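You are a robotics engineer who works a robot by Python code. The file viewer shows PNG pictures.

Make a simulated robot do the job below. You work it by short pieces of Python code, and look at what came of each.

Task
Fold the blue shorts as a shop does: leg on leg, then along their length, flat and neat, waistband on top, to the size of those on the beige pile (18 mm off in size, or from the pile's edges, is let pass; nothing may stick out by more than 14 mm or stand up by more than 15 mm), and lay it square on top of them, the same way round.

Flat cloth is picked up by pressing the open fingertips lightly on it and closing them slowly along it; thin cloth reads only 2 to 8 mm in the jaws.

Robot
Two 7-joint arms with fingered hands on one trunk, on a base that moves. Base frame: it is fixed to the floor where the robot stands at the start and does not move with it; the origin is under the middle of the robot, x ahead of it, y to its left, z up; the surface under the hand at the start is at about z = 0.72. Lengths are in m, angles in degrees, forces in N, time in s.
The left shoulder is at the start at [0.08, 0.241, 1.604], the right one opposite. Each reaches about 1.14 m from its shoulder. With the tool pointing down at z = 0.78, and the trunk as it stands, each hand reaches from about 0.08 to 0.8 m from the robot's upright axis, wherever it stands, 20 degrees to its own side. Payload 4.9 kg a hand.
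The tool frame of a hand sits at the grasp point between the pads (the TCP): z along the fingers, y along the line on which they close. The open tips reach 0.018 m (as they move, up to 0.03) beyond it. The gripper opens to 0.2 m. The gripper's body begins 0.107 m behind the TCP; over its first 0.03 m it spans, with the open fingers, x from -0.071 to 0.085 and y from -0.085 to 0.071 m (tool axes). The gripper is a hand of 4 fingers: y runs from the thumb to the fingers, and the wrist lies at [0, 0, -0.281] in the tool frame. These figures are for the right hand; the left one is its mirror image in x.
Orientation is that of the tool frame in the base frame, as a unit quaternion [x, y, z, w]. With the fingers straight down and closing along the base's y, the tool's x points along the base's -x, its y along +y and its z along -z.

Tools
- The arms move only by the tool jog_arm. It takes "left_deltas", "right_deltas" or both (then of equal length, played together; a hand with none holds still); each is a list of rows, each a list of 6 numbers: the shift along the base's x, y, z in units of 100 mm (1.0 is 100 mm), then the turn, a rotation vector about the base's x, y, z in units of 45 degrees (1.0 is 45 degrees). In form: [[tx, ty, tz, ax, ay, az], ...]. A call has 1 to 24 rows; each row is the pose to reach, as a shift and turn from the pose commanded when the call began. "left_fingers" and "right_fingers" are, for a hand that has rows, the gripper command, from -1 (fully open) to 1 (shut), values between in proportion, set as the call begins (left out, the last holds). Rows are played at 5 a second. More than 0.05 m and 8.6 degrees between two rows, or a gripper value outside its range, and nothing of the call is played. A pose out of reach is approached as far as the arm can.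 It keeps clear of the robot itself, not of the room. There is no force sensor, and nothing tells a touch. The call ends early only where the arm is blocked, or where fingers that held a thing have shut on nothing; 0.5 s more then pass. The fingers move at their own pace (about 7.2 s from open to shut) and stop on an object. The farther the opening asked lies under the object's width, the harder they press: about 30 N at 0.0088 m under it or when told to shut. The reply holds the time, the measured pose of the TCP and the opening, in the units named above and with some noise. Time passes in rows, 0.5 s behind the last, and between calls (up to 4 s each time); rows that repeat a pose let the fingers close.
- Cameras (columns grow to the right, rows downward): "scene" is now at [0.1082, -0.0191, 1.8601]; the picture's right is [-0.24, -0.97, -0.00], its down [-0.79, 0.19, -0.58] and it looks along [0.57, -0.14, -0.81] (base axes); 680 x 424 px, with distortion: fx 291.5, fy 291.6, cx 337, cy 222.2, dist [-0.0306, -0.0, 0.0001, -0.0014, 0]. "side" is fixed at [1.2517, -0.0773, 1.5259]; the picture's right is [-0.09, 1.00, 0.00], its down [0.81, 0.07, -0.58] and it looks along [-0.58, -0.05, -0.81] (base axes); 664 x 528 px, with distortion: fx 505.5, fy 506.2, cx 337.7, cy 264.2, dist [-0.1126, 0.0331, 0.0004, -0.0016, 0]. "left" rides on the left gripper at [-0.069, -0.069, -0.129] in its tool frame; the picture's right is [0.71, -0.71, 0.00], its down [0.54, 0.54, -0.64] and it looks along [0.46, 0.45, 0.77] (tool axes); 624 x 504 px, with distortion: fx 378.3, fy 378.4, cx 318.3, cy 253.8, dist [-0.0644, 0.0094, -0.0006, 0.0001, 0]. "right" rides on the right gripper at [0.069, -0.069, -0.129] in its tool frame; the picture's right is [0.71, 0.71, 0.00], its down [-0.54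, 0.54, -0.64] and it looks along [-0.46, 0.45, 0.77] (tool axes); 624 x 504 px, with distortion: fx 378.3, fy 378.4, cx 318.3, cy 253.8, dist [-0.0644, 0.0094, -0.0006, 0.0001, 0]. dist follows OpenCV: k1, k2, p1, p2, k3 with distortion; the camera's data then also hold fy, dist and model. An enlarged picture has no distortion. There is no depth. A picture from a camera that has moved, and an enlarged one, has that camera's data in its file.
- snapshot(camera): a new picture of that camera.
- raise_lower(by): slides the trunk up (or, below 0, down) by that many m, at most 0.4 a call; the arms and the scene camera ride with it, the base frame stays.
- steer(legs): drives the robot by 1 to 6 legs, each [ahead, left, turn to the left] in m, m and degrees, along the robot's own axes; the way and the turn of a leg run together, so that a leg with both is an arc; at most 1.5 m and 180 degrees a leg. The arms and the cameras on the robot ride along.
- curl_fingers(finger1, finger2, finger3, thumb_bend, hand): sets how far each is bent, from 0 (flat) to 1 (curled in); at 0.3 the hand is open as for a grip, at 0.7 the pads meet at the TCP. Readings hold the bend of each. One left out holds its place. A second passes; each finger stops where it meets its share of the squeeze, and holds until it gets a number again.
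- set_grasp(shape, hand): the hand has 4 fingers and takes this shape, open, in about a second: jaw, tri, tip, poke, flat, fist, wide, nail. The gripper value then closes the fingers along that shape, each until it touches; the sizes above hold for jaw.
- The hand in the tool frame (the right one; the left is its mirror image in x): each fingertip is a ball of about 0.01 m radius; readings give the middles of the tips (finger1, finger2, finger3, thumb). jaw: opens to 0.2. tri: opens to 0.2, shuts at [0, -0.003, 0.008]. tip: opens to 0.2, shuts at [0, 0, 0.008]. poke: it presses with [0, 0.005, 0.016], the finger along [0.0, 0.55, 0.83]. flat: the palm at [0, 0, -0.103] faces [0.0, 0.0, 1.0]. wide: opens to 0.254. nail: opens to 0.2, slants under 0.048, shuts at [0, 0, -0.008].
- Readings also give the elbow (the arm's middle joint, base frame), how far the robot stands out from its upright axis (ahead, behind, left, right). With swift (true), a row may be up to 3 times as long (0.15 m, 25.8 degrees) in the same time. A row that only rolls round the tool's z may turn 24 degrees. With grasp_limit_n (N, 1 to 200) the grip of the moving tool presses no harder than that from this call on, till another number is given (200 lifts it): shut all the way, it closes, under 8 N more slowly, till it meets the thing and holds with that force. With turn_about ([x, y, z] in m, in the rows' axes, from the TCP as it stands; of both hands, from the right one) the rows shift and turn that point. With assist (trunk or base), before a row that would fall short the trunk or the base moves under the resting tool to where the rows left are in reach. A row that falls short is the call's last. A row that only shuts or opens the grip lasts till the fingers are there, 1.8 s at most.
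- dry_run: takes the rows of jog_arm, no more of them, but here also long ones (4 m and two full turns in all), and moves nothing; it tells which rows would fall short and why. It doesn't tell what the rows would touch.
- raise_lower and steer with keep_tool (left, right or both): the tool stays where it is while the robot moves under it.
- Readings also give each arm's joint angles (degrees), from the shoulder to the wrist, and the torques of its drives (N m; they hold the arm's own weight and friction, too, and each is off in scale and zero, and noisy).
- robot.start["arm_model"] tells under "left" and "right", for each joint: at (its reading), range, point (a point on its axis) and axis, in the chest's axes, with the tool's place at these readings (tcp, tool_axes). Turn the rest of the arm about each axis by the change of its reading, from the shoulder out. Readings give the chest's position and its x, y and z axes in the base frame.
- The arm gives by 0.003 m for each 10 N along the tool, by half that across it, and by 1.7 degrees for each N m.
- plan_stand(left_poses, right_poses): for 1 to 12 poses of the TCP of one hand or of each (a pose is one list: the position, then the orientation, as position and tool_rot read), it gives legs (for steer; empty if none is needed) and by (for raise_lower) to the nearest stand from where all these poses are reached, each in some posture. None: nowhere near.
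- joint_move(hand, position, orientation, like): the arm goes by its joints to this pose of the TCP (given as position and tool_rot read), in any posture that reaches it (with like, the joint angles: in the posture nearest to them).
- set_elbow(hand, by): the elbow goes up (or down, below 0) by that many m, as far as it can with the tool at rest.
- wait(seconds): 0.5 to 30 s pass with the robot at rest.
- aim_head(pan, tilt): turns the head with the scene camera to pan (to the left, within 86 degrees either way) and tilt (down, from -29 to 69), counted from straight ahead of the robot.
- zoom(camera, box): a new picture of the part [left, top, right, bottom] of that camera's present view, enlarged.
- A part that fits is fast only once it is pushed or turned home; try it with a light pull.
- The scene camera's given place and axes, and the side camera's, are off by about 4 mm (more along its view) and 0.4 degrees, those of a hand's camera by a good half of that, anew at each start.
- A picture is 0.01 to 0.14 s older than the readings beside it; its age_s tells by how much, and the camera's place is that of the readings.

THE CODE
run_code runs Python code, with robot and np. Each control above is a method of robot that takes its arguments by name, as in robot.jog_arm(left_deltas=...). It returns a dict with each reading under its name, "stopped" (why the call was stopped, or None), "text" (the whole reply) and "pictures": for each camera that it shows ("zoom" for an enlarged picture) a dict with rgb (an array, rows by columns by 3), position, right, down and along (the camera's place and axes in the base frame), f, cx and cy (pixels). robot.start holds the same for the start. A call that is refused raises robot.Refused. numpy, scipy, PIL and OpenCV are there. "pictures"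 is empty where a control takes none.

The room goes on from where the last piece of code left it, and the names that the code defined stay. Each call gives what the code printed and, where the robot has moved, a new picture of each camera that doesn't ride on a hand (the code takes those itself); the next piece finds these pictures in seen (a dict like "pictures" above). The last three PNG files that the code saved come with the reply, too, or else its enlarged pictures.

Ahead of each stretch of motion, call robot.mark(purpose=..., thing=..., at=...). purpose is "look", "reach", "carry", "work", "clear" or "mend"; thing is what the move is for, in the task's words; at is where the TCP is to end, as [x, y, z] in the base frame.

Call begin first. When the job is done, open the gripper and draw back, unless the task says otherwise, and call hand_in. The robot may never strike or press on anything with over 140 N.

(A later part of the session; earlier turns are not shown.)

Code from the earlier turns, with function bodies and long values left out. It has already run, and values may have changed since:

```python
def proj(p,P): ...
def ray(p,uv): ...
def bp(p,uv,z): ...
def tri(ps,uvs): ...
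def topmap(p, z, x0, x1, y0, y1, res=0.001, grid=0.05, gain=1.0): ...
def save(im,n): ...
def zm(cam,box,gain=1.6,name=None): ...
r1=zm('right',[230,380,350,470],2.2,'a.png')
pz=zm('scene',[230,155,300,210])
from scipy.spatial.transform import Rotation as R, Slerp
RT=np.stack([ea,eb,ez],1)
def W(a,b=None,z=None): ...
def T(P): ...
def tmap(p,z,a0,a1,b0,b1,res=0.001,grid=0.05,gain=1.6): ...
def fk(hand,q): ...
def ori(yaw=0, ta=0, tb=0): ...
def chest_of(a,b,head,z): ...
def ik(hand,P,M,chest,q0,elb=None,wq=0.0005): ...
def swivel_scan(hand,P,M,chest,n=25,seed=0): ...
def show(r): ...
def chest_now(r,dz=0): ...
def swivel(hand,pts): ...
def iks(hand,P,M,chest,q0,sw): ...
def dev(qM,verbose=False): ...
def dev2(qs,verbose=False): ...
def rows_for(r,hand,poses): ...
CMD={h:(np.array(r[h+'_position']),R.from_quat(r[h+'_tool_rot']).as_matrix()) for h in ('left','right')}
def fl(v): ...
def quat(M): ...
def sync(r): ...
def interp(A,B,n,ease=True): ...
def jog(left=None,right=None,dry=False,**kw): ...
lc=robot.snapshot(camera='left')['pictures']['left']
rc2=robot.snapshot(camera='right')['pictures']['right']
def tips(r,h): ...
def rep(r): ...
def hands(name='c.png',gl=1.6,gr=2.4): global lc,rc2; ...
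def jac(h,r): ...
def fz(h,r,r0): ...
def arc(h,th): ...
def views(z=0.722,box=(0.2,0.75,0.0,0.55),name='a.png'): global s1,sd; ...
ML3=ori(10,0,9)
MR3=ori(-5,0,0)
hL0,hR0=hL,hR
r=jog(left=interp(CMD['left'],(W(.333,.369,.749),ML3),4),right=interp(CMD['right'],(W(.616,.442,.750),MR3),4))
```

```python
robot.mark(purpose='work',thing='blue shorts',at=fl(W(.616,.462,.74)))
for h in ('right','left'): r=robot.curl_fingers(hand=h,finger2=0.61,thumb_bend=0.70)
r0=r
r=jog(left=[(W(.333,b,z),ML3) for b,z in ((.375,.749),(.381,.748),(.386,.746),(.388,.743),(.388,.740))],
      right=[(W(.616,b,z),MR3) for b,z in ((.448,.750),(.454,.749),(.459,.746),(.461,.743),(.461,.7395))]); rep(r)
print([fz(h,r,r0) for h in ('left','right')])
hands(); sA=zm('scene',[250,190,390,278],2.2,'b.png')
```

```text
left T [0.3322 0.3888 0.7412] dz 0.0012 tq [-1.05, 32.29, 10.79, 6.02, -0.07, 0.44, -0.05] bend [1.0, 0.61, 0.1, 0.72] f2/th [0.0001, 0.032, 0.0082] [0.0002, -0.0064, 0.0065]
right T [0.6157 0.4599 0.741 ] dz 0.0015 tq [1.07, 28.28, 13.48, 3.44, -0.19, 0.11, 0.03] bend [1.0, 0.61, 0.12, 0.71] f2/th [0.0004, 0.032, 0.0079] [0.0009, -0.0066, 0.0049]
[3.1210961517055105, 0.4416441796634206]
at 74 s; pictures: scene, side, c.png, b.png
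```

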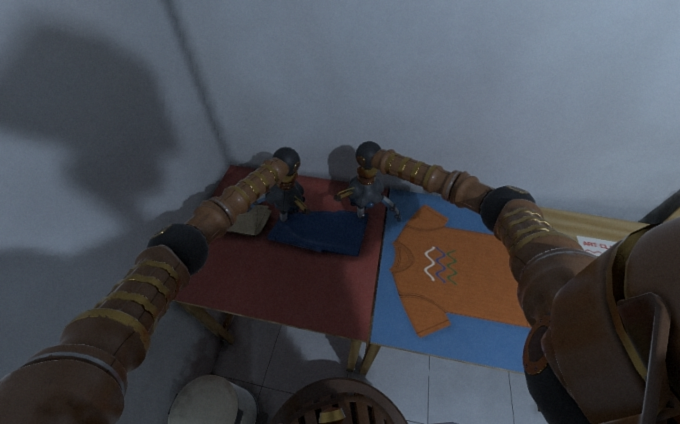

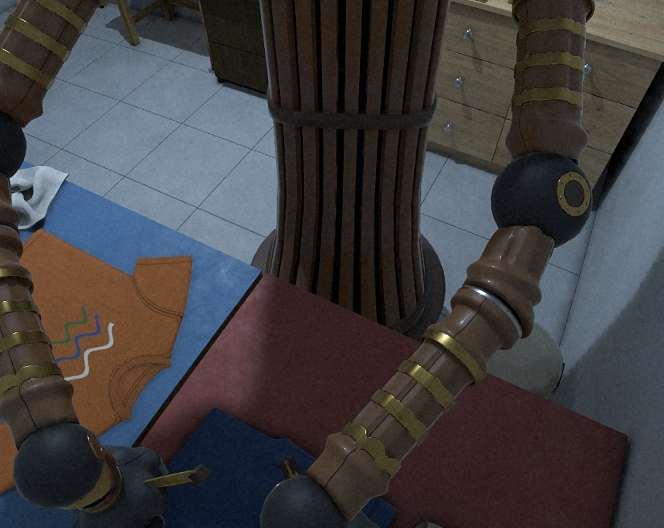

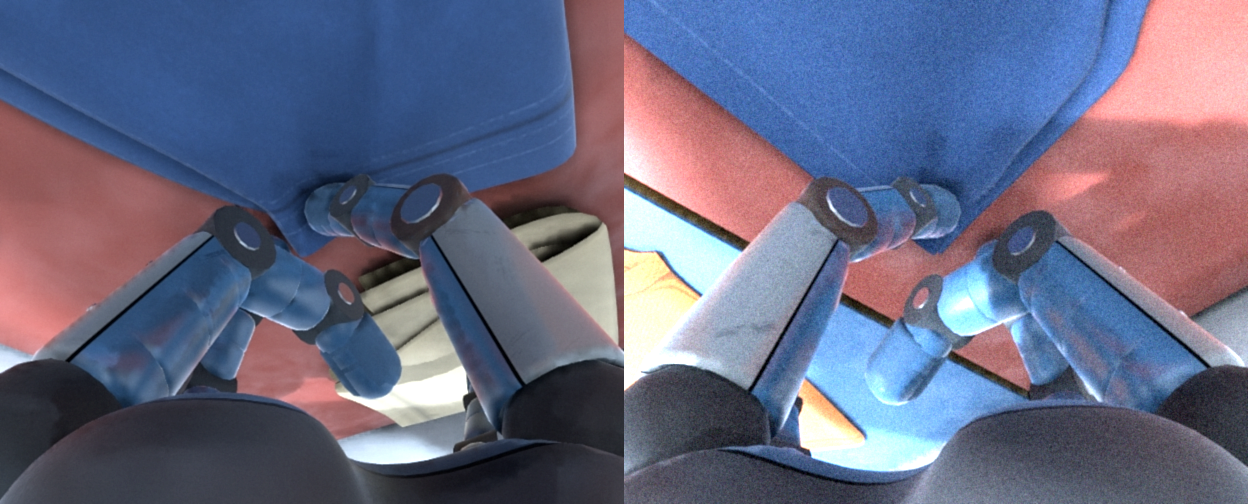

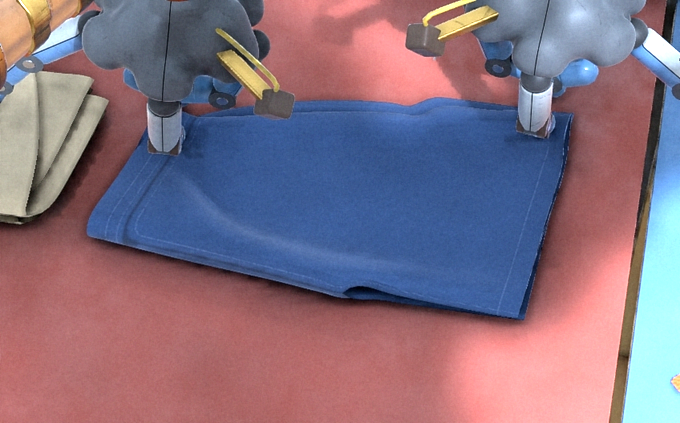

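```python
eL=(W(.345,.375,.83),ori(35,0,4)); eR=(W(.612,.445,.83),ori(20,0,0))
robot.mark(purpose='clear',thing='blue shorts',at=fl(eR[0]))
mL=(W(.333,.388,.765),ML3); mR=(W(.616,.461,.765),MR3)
r=jog(left=interp(CMD['left'],mL,2,False)+interp(mL,eL,5),right=interp(CMD['right'],mR,2,False)+interp(mR,eR,5)); rep(r)
sA=zm('scene',[250,190,390,278],2.2,'b.png')
hands(); views()
```

```text
left T [0.3441 0.375  0.8292] dz -0.0008 tq [-0.63, 34.37, 14.17, 8.31, 0.0, -0.18, -0.04] bend [1.0, 0.61, 0.1, 0.71] f2/th [0.0001, 0.032, 0.0082] [-0.001, -0.0085, 0.0067]
right T [0.6122 0.4449 0.8295] dz -0.0005 tq [-0.46, 28.22, 16.7, 4.23, 0.1, 0.0, -0.06] bend [1.0, 0.61, 0.12, 0.71] f2/th [0.0004, 0.032, 0.0079] [0.0001, -0.0078, 0.0071]
at 76 s; pictures: scene, side, b.png, c.png, a.png
```

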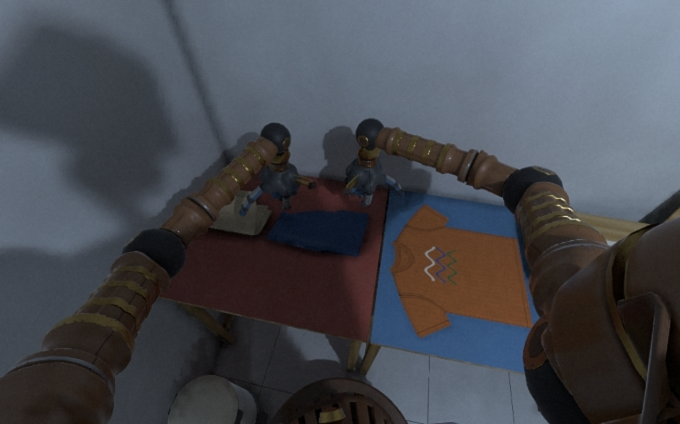

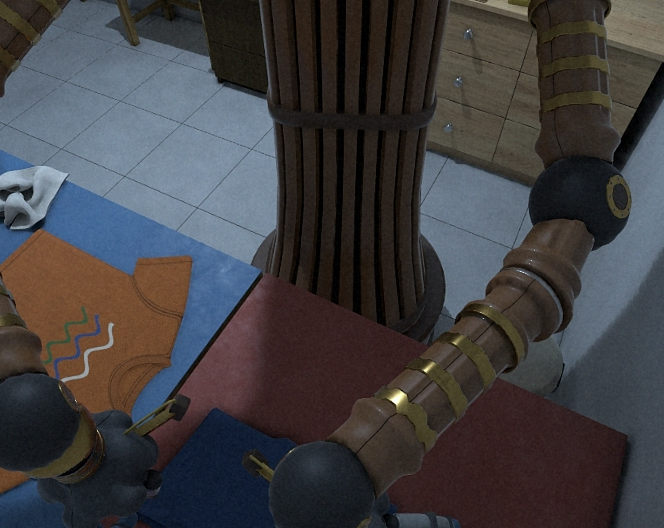

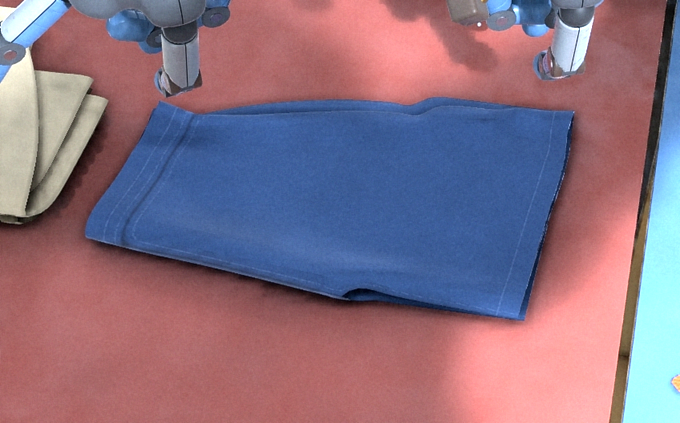

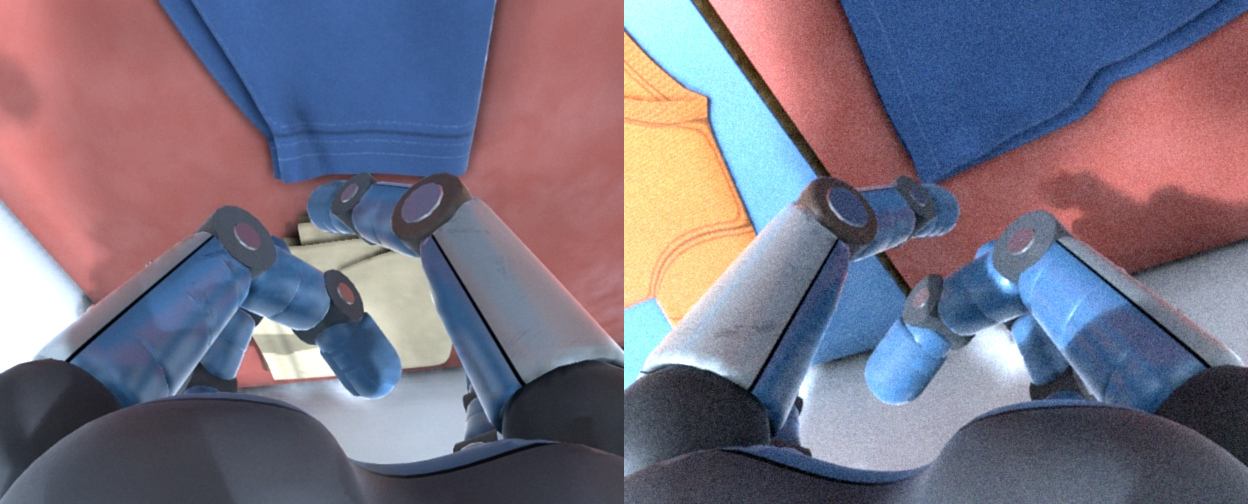

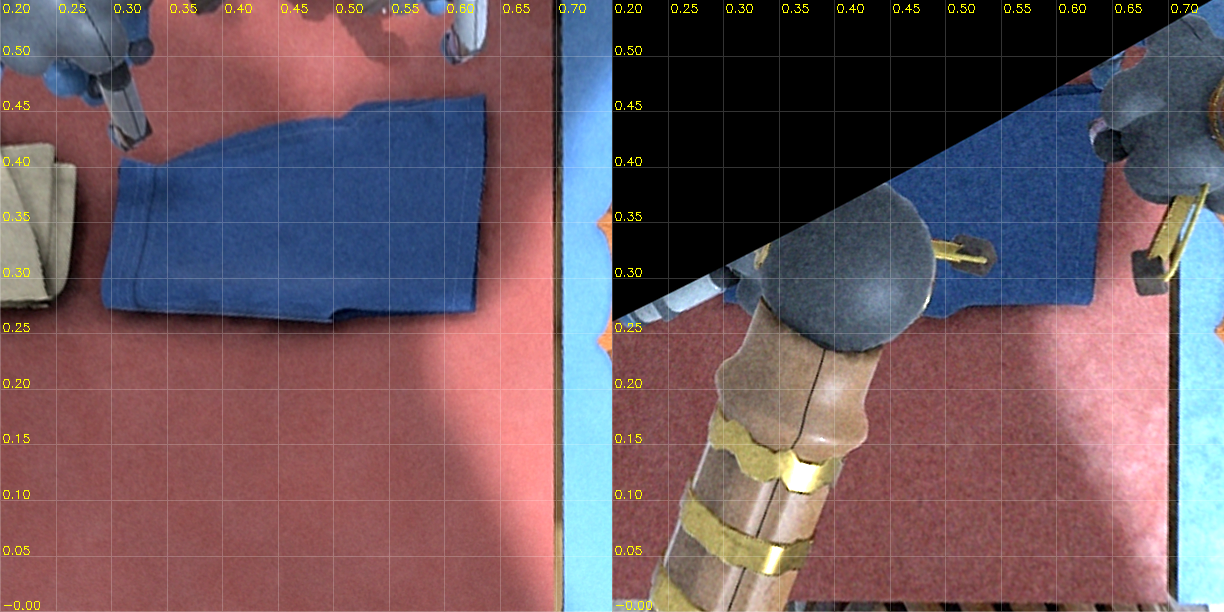

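```python
sC=zm('scene',[262,222,332,262],2.6,'a.png')
hL=zm('left',[260,60,510,220],2.0,'b.png')
save(np.hstack([tmap(lc,0.726,0.27,0.51,0.24,0.48,res=0.0004,grid=0.02,gain=2),tmap(rc2,0.726,0.44,0.68,0.26,0.50,res=0.0004,grid=0.02,gain=2.5)]),'c.png')
```

```text
at 76 s; pictures: a.png, b.png, c.png
```

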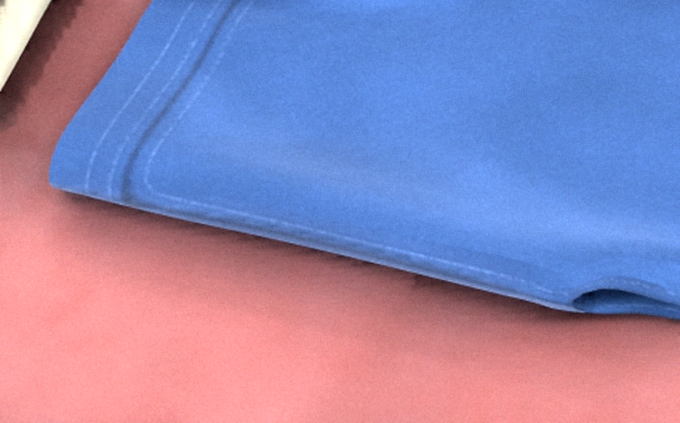

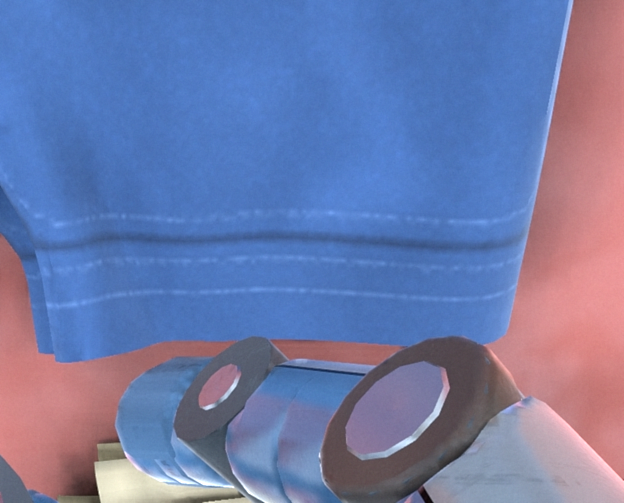

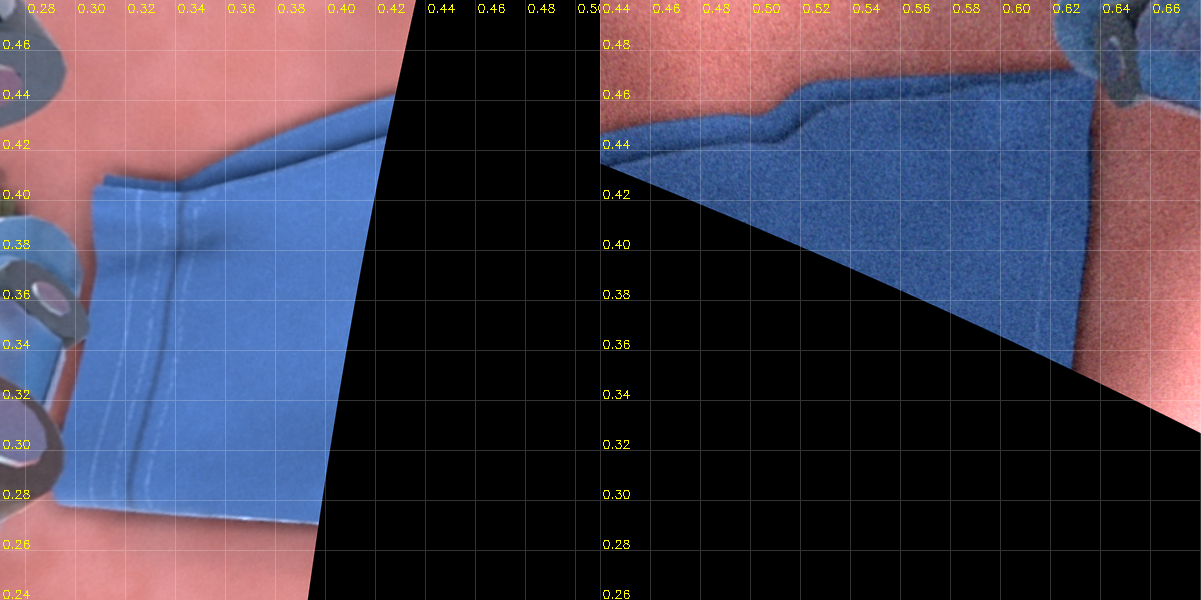

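```python
robot.mark(purpose='work',thing='blue shorts',at=fl(W(.352,.291,.74)))
r=robot.curl_fingers(hand='left',finger2=0.6,thumb_bend=0.6)
MLp=ori(85,0,0)
hov=(W(.352,.291,.785),MLp)
r=jog(left=interp(CMD['left'],hov,9)+interp(hov,(W(.352,.291,.7385),MLp),6)); rep(r); show(r)
hands(); sA=zm('scene',[250,190,390,278],2.2,'b.png')
```

```text
left T [0.351  0.2915 0.7422] dz 0.0037 tq [-1.07, 22.35, 8.01, 7.32, 0.15, 0.11, -0.01] bend [1.0, 0.61, 0.1, 0.6] f2/th [0.0007, 0.033, 0.0069] [0.0004, -0.034, 0.0082]
right T [0.6121 0.4435 0.8305] dz 0.0005 tq [0.33, 28.58, 16.1, 3.92, -0.07, 0.07, -0.05] bend [1.0, 0.61, 0.12, 0.71] f2/th [0.0004, 0.032, 0.0079] [0.0001, -0.0078, 0.0071]
left T [0.351  0.2915 0.7422] gap 0.0629 q [16.2, 39.3, -60.5, 74.5, 33.3, -95.2, 100.7] elb [ 0.2619 -0.1178  1.022 ]
right T [0.6121 0.4435 0.8305] gap 0.0547 q [45.7, 66.1, -93.7, 84.5, 66.2, -84.3, 45.8] elb [0.9722 0.238  1.171 ]
stopped None clock 80.1 base [0.3969, -0.1285, 3.1] chest [0.402, -0.1274, 1.3544]
at 80 s; pictures: scene, side, c.png, b.png
```

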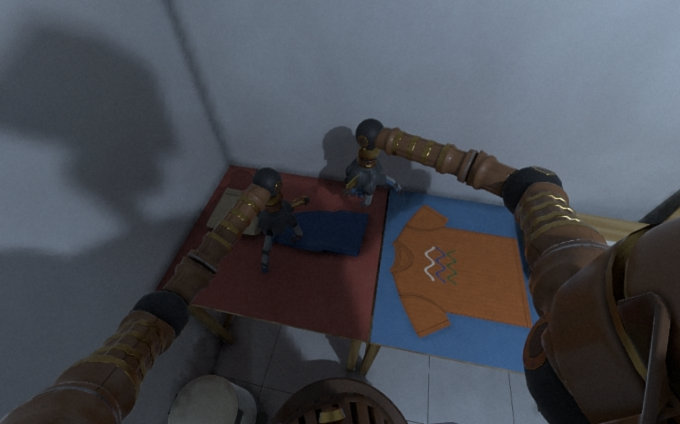

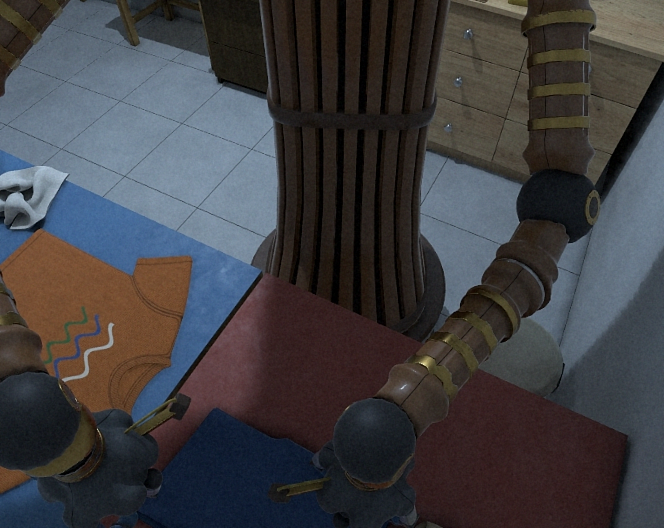

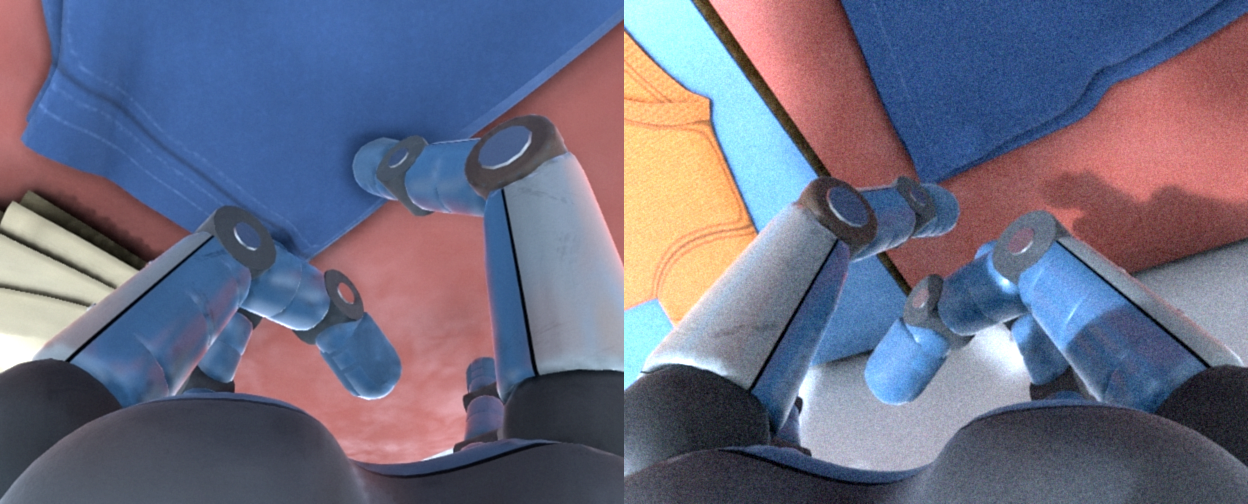

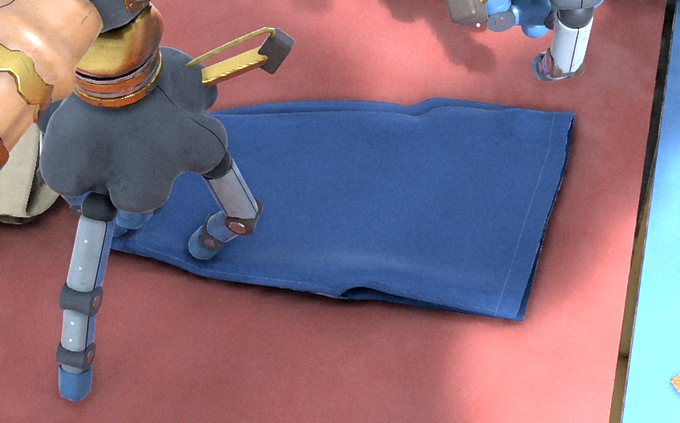

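```python
pts=[(.352,.291,.750),(.356,.2905,.765),(.370,.288,.775),(.386,.286,.775)]
r=jog(left=[(W(*p),MLp) for p in pts]); rep(r)
hands(); sA=zm('scene',[250,190,390,278],2.2,'b.png')
save(tmap(lc,0.726,0.27,0.51,0.22,0.46,res=0.0004,grid=0.02,gain=2),'a.png')
```

```text
left T [0.3854 0.2867 0.7739] dz -0.0011 tq [0.34, 27.24, 12.35, 10.57, 0.11, -0.07, -0.03] bend [1.0, 0.6, 0.1, 0.6] f2/th [0.0005, 0.035, 0.0074] [0.0004, -0.034, 0.0082]
right T [0.612  0.4441 0.8299] dz -0.0001 tq [0.36, 29.18, 16.06, 4.83, -0.12, -0.11, 0.1] bend [1.0, 0.61, 0.12, 0.71] f2/th [0.0004, 0.032, 0.0079] [0.0001, -0.0078, 0.0071]
at 81 s; pictures: scene, side, c.png, b.png, a.png
```

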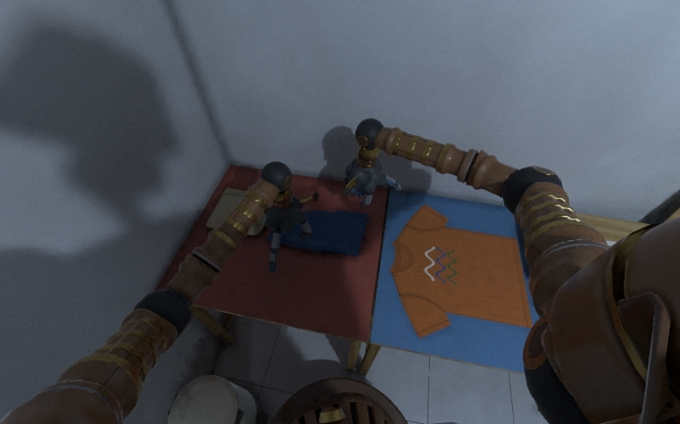

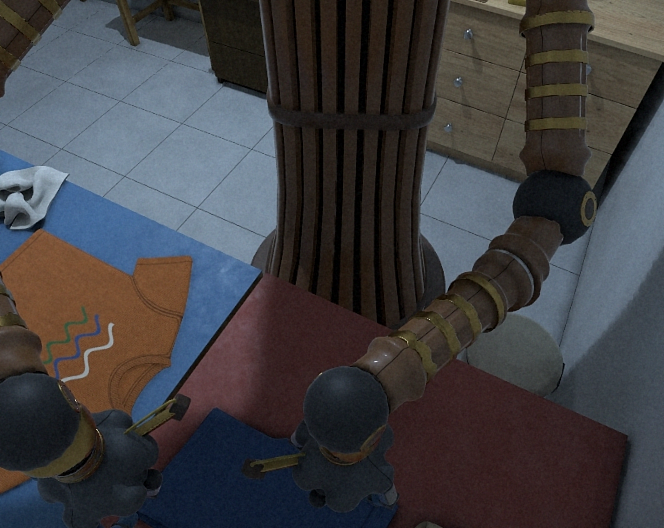

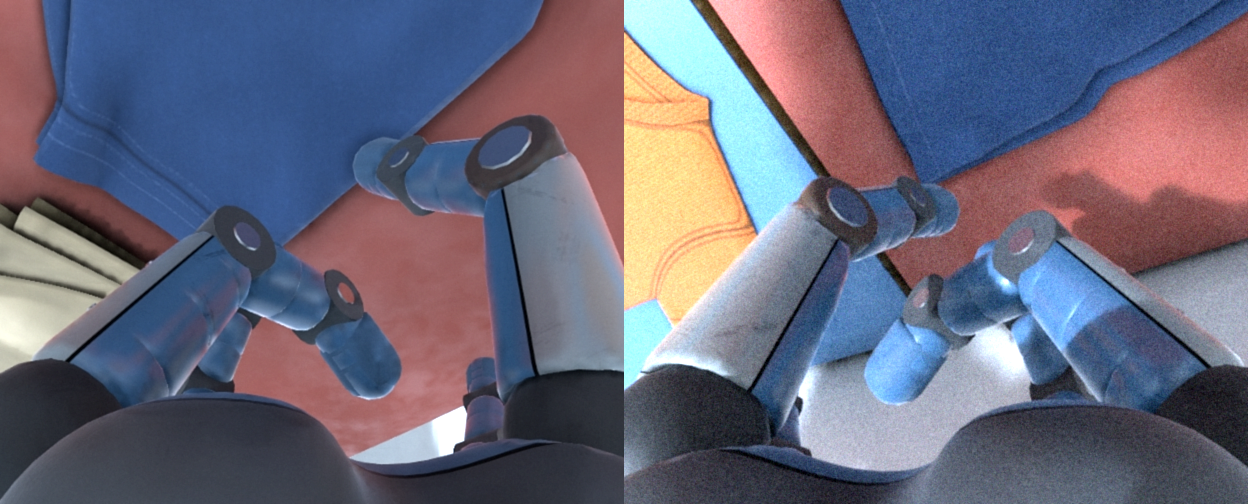

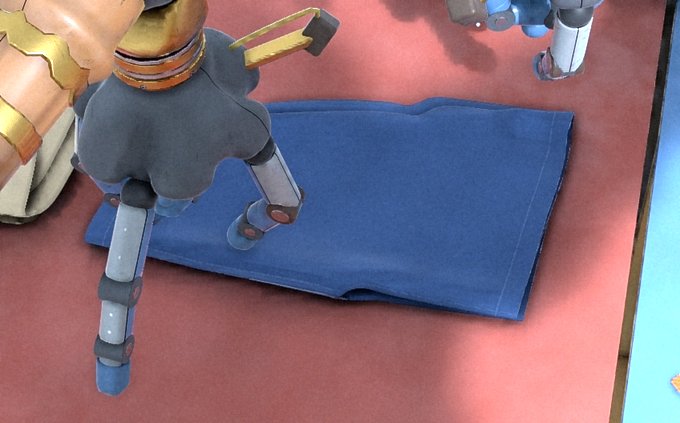

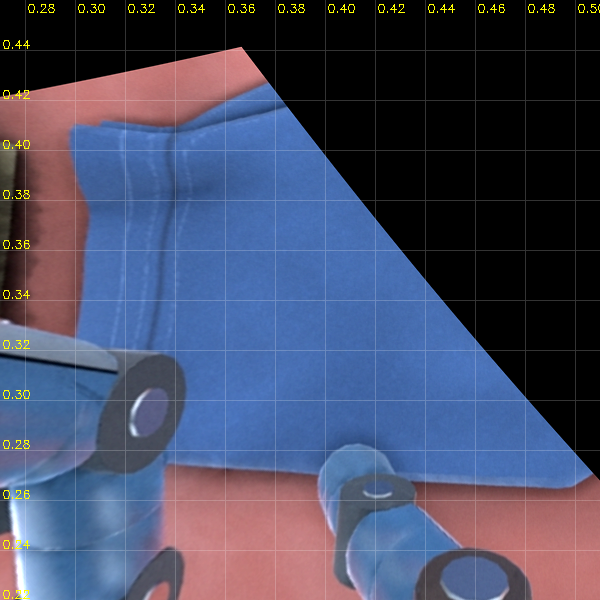

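```python
r=jog(left=interp(CMD['left'],(W(.388,.284,.7385),MLp),5)); rep(r)
robot.mark(purpose='work',thing='blue shorts',at=fl(W(.357,.398,.74)))
MLc=ori(88,0,0)
a1=(W(.386,.290,.772),MLp); a2=(W(.357,.388,.778),MLc)
r=jog(left=interp(CMD['left'],a1,3,False)+interp(a1,a2,5)+[(W(.357,b,z),MLc) for b,z in ((.390,.768),(.393,.758),(.396,.750),(.398,.744),(.398,.7385))]); rep(r); show(r)
hands(); sA=zm('scene',[250,190,390,278],2.2,'b.png')
```

```text
left T [0.3874 0.2848 0.7419] dz 0.0034 tq [-1.18, 22.43, 8.38, 7.72, 0.12, 0.08, -0.02] bend [1.0, 0.6, 0.1, 0.6] f2/th [0.0, 0.0336, 0.0075] [-0.0006, -0.0342, 0.0075]
right T [0.6121 0.4435 0.8305] dz 0.0005 tq [0.51, 28.92, 16.14, 3.33, 0.02, 0.1, -0.05] bend [1.0, 0.61, 0.12, 0.71] f2/th [0.0004, 0.032, 0.0079] [0.0001, -0.0078, 0.0071]
left T [0.3558 0.3991 0.7421] dz 0.0036 tq [-0.64, 29.26, 7.12, 7.35, 0.16, 0.38, 0.01] bend [1.0, 0.61, 0.1, 0.6] f2/th [0.0002, 0.0331, 0.0068] [-0.0001, -0.0335, 0.0081]
right T [0.6121 0.4433 0.8306] dz 0.0006 tq [0.48, 28.52, 15.93, 4.08, 0.06, 0.02, -0.16] bend [1.0, 0.61, 0.12, 0.71] f2/th [0.0004, 0.032, 0.0079] [0.0001, -0.0078, 0.0071]
left T [0.3558 0.3991 0.7421] gap 0.0629 q [-1.7, 53.2, -53.8, 42.9, 40.4, -83.1, 97.8] elb [ 0.3141 -0.0101  1.106 ]
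right T [0.6121 0.4433 0.8306] gap 0.0547 q [45.8, 66.2, -93.6, 84.7, 66.2, -84.4, 45.9] elb [0.9722 0.238  1.171 ]
stopped None clock 85.5 base [0.3969, -0.1285, 3.1] chest [0.4025, -0.1277, 1.3536]
at 85 s; pictures: scene, side, c.png, b.png
```

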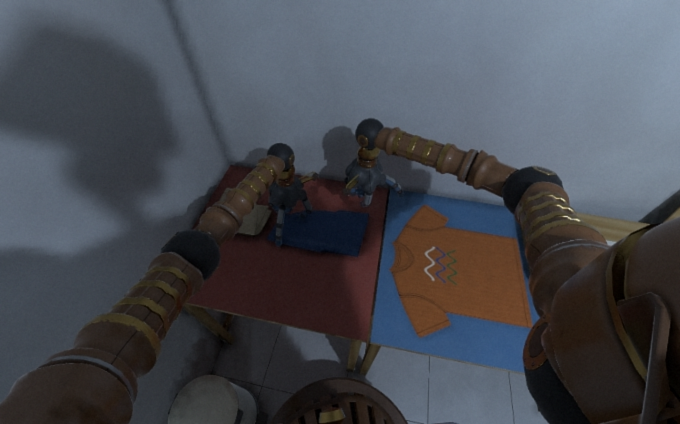

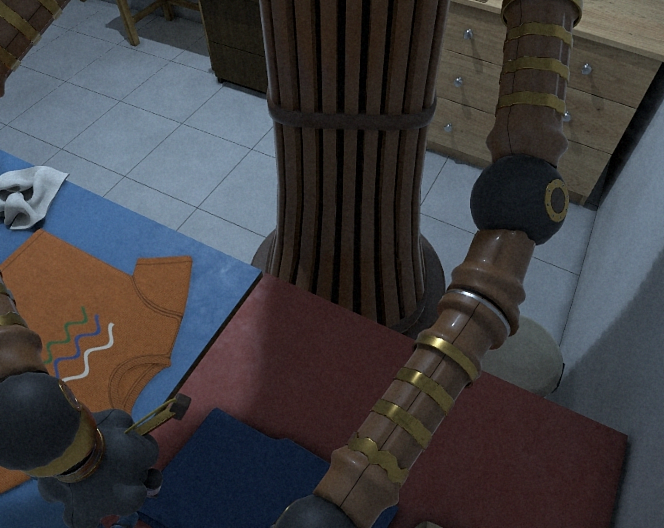

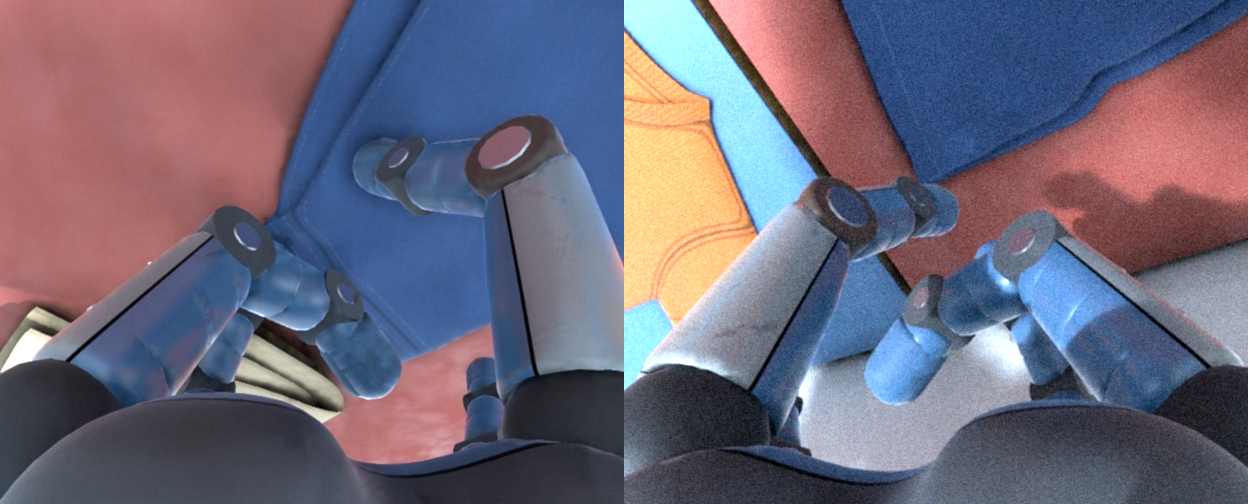

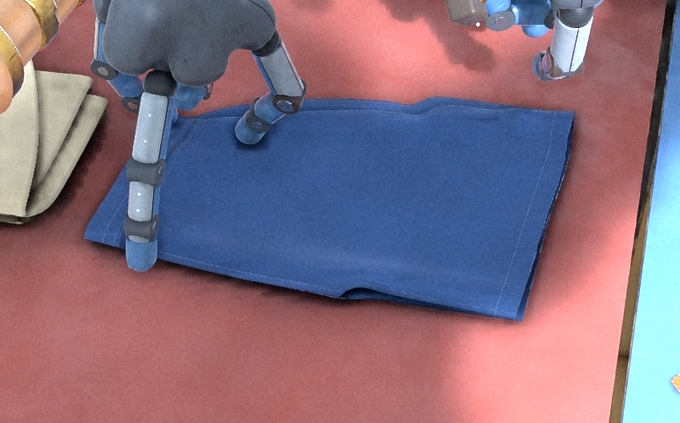

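```python
robot.mark(purpose='reach',thing='blue shorts',at=fl(W(.497,.28,.74)))
a1=(W(.360,.396,.770),MLc); a2=(W(.470,.270,.80),ori(80,0,0))
r=jog(left=interp(CMD['left'],a1,2,False)+interp(a1,a2,7)); show(r)
hands(); 
pS=zm('scene',[195,175,285,245],2.2,'b.png')
s1=robot.zoom(camera='scene',box=[190,170,390,290])['pictures']['zoom']
save(tmap(s1,0.726,-0.05,0.70,0.2,0.65,res=0.0007,grid=0.05,gain=2.3),'a.png')
```

```text
left T [0.4694 0.2704 0.7988] gap 0.063 q [10.3, 38.9, -61.9, 85.8, 34.6, -103.4, 109.1] elb [ 0.2908 -0.1038  1.018 ]
right T [0.6119 0.444  0.8299] gap 0.0547 q [45.7, 66.2, -93.6, 84.6, 66.2, -84.3, 45.8] elb [0.9722 0.238  1.171 ]
stopped None clock 87.7 base [0.3969, -0.1286, 3.1] chest [0.4032, -0.1278, 1.3538]
at 88 s; pictures: scene, side, c.png, b.png, a.png
```

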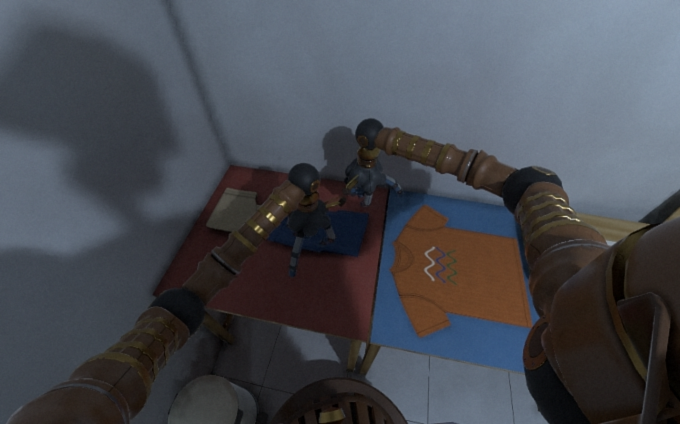

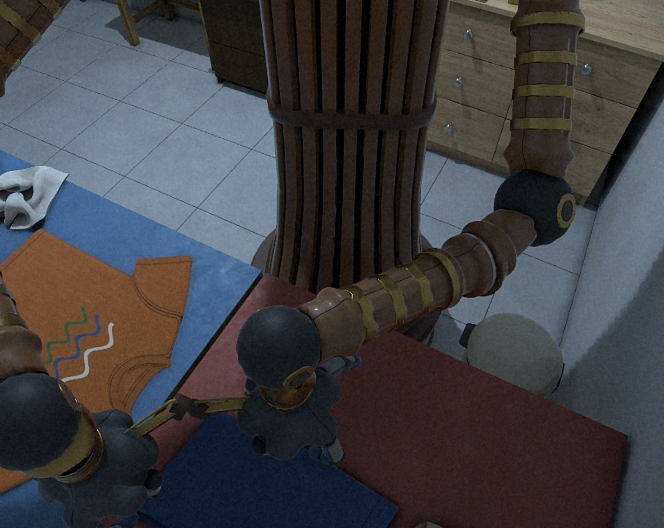

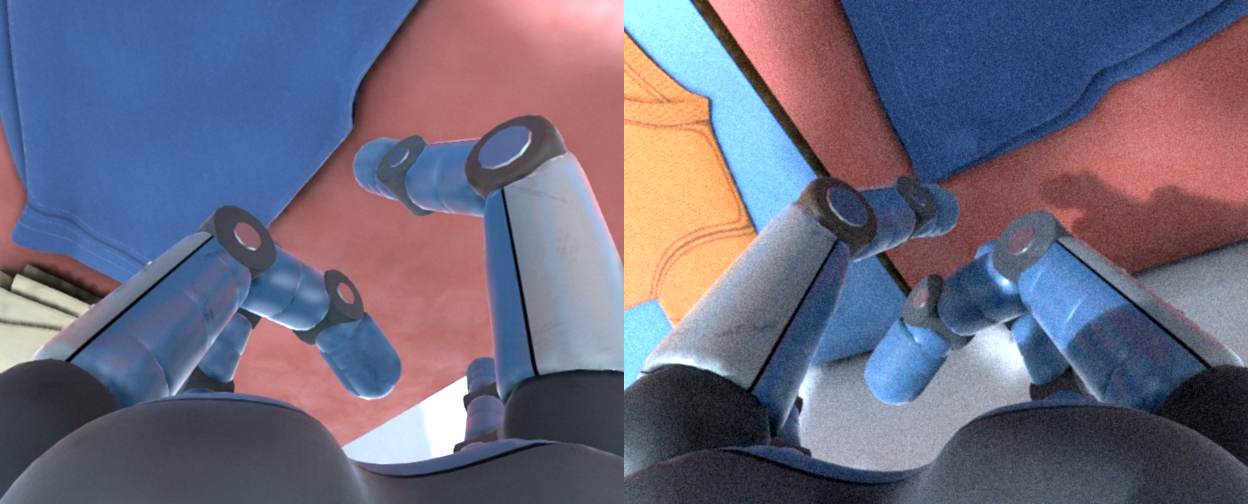

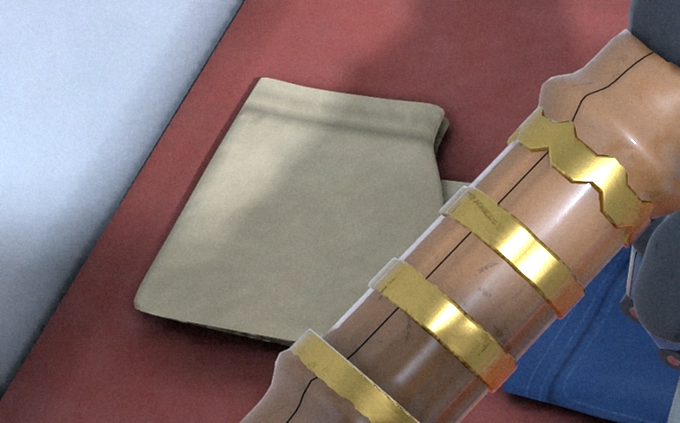

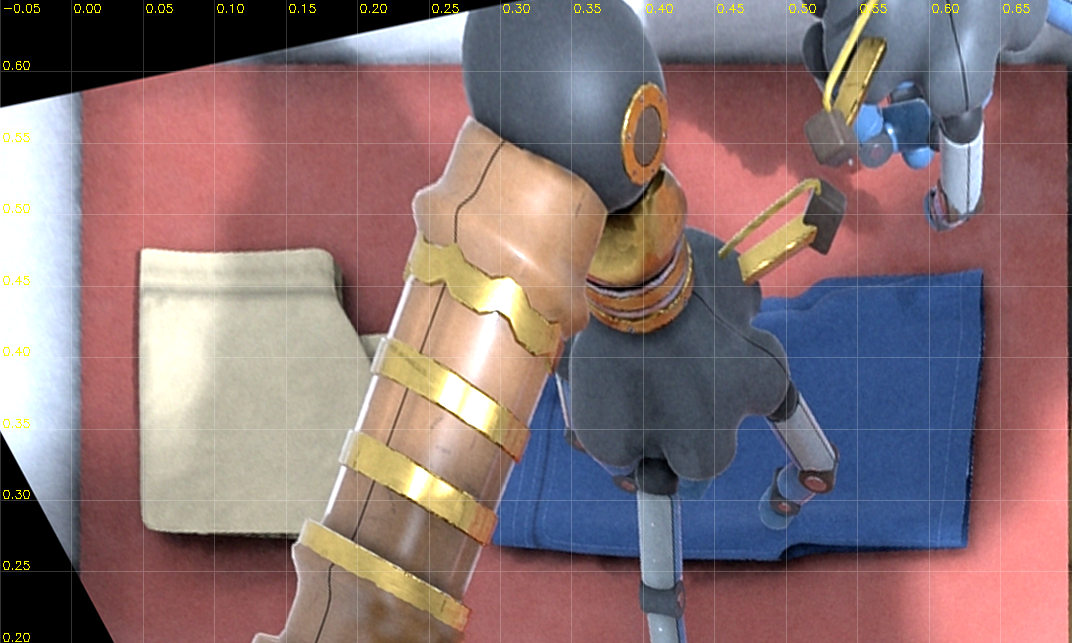

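```python
for n,u1,u2,u3 in (('wbL',(260,77),(240,94),(195,371)),('wbR',(442,108),(412,112),(77,260))):
    print(n,T(tri([pS,pz,r1],[u1,u2,u3])[0]),T(bp(pS,[u1],0.745)),T(bp(pz,[u2],0.745)),T(bp(r1,[u3],0.745)))
print('foldL',T(bp(pS,[(135,308)],0.742)),T(bp(pz,[(153,290)],0.742)))
print('foldR',T(bp(pz,[(428,322)],0.744)),T(bp(r1,[(384,122)],0.744)))
print('hem1',T(bp(pz,[(487,180)],0.741)),T(bp(r1,[(107,170)],0.741)))
print('hem2',T(bp(pz,[(506,202)],0.737)),T(bp(r1,[(119,139)],0.737)))
save(np.hstack([tmap(lc,0.726,0.27,0.60,0.22,0.50,res=0.0005,grid=0.02,gain=2),tmap(rc2,0.726,0.40,0.68,0.22,0.50,res=0.0005,grid=0.02,gain=2.5)]),'a.png')
save(tmap(pz,0.744,0.0,0.32,0.22,0.52,res=0.0004,grid=0.02,gain=2),'b.png')
cS=zm('scene',[140,0,300,200],2.0,'c.png')
```

```text
wbL [0.0602 0.4619 0.7455] [[0.0617 0.46   0.745 ]] [[0.0604 0.4525 0.745 ]] [[0.048  0.4764 0.745 ]]
wbR [0.1876 0.4609 0.7443] [[0.1902 0.4586 0.745 ]] [[0.1869 0.453  0.745 ]] [[0.1817 0.4703 0.745 ]]
foldL [[0.0646 0.2712 0.742 ]] [[0.0605 0.2668 0.742 ]]
foldR [[0.2504 0.2651 0.744 ]] [[0.2412 0.2809 0.744 ]]
hem1 [[0.2549 0.3996 0.741 ]] [[0.2465 0.4178 0.741 ]]
hem2 [[0.2716 0.3848 0.737 ]] [[0.2626 0.4031 0.737 ]]
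at 88 s; pictures: a.png, b.png, c.png
```

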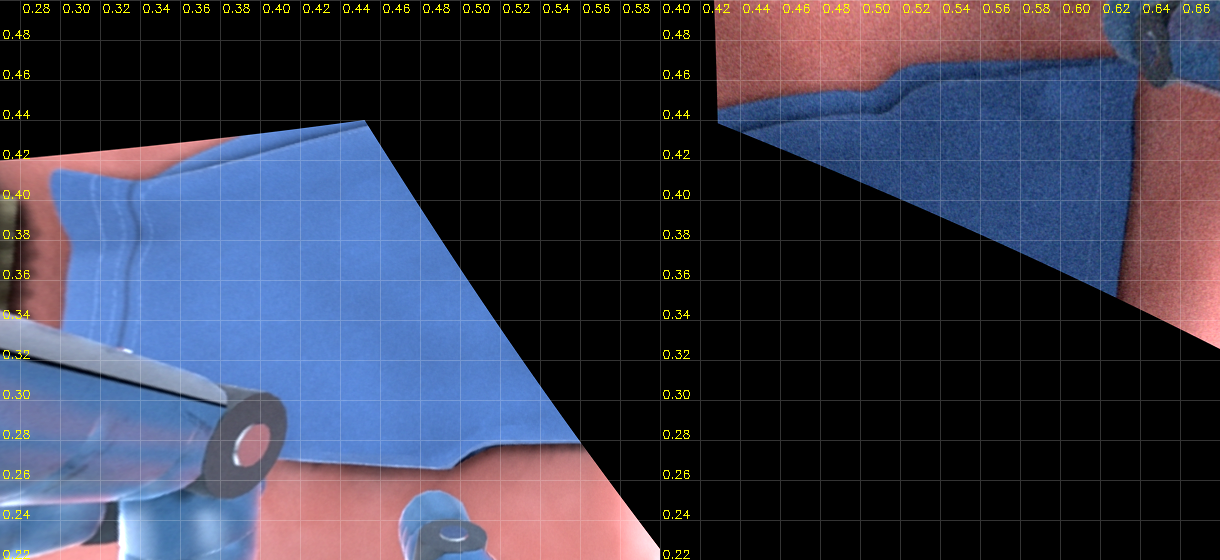

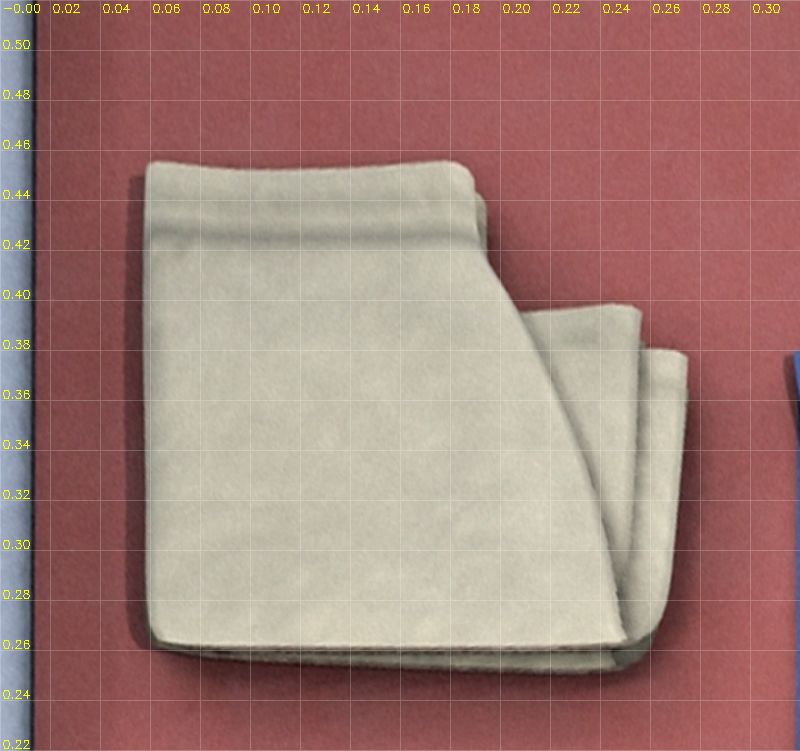

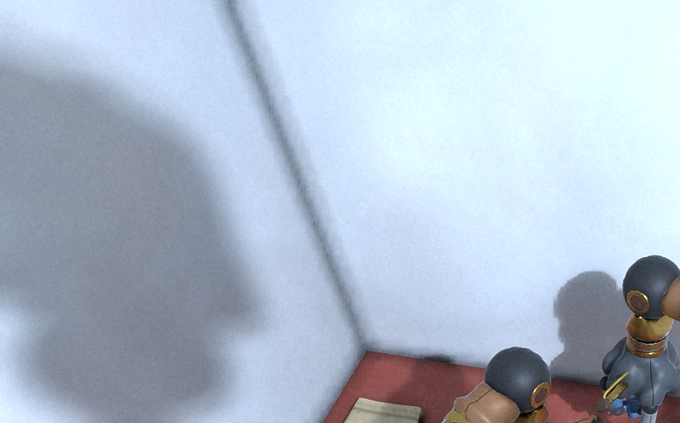

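```python
def hori(yaw,roll=0,pitch=0,frame=0):
    # yaw: own yaw in cloth frame; roll: about cloth b (fingers toward -a); pitch: about cloth a (fingers toward +b); frame: cloth frame yaw in table
    M=RT.T@ori(yaw,pitch,roll)
    return RT@R.from_euler('z',frame,degrees=True).as_matrix()@M
FR0=86
GL2=np.array([.4965,.293]); GR2=np.array([.507,.434])
DL,DR,RL,RR=-6,17,0,10
def camT(h,P,M): return P+M@np.array([-.069 if h=='left' else .069,-.069,-.129])
def clear(L,Rr):
    def sph(h,P,M):
        s=[(P+M@np.array([0,0,z]),rad) for z,rad in ((-.125,.069),(-.145,.066),(-.2,.045),(-.281,.055))]
        s.append((camT(h,P,M),.02)); return s
    best=(9,)
    for i,(p,a) in enumerate(sph('left',*L)):
        for j,(q,b) in enumerate(sph('right',*Rr)):
            d=np.linalg.norm(p-q)-a-b
            if d<best[0]: best=(round(d,4),i,j)
    return best,round(np.linalg.norm(camT('left',*L)-camT('right',*Rr)),3)
gL=(W(*GL2,.742),hori(DL,RL,0,FR0)); gR=(W(*GR2,.742),hori(DR,RR,0,FR0))
print(clear(gL,gR), 'now',clear(CMD['left'],CMD['right']))
print('L y',RT.T@gL[1][:,1],'z',RT.T@gL[1][:,2],'R y',RT.T@gR[1][:,1],'z',RT.T@gR[1][:,2])
print(jog(left=[gL],right=[gR],dry=True)['text'])
print(jog(left=[gL],right=[(W(.5,.35,.742),gL[1])],dry=True)['text'])
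```

```text
((np.float64(0.0186), 4, 4), np.float64(0.059)) now ((np.float64(0.0076), 4, 4), np.float64(0.048))
L y [-0.9848  0.1736  0.    ] z [ 0.  0. -1.] R y [-0.9741 -0.2205  0.0508] z [-0.0121 -0.1732 -0.9848]
every row is in reach
left fingertips at the last pose, as now bent (base frame): [[1.027, -0.174, 0.798], [1.068, -0.159, 0.733], [0.931, -0.114, 0.75], [1.031, -0.217, 0.733]]
right fingertips at the last pose, as now bent (base frame): [[1.209, -0.26, 0.795], [1.179, -0.219, 0.735], [1.309, -0.272, 0.727], [1.173, -0.259, 0.734]]
left hand would fall short: row 1 (row 1: the arm would meet the other arm; short by 0.011 m and 0.0 degrees; another posture of the arm reaches the last pose; with assist the robot looks for a place from which the rows are in reach)
right hand would fall short: row 1 (row 1: the arm would meet the other arm; short by 0.032 m and 12.0 degrees; the last pose is in reach with the trunk moved by -0.05 m; with assist the robot looks for a place from which the rows are in reach)
left fingertips at the last pose, as now bent (base frame): [[1.027, -0.174, 0.798], [1.068, -0.159, 0.733], [0.931, -0.114, 0.75], [1.031, -0.217, 0.733]]
right fingertips at the last pose, as now bent (base frame): [[1.122, -0.227, 0.8], [1.117, -0.186, 0.734], [1.215, -0.285, 0.75], [1.096, -0.22, 0.735]]
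at 88 s; pictures: scene, side
```

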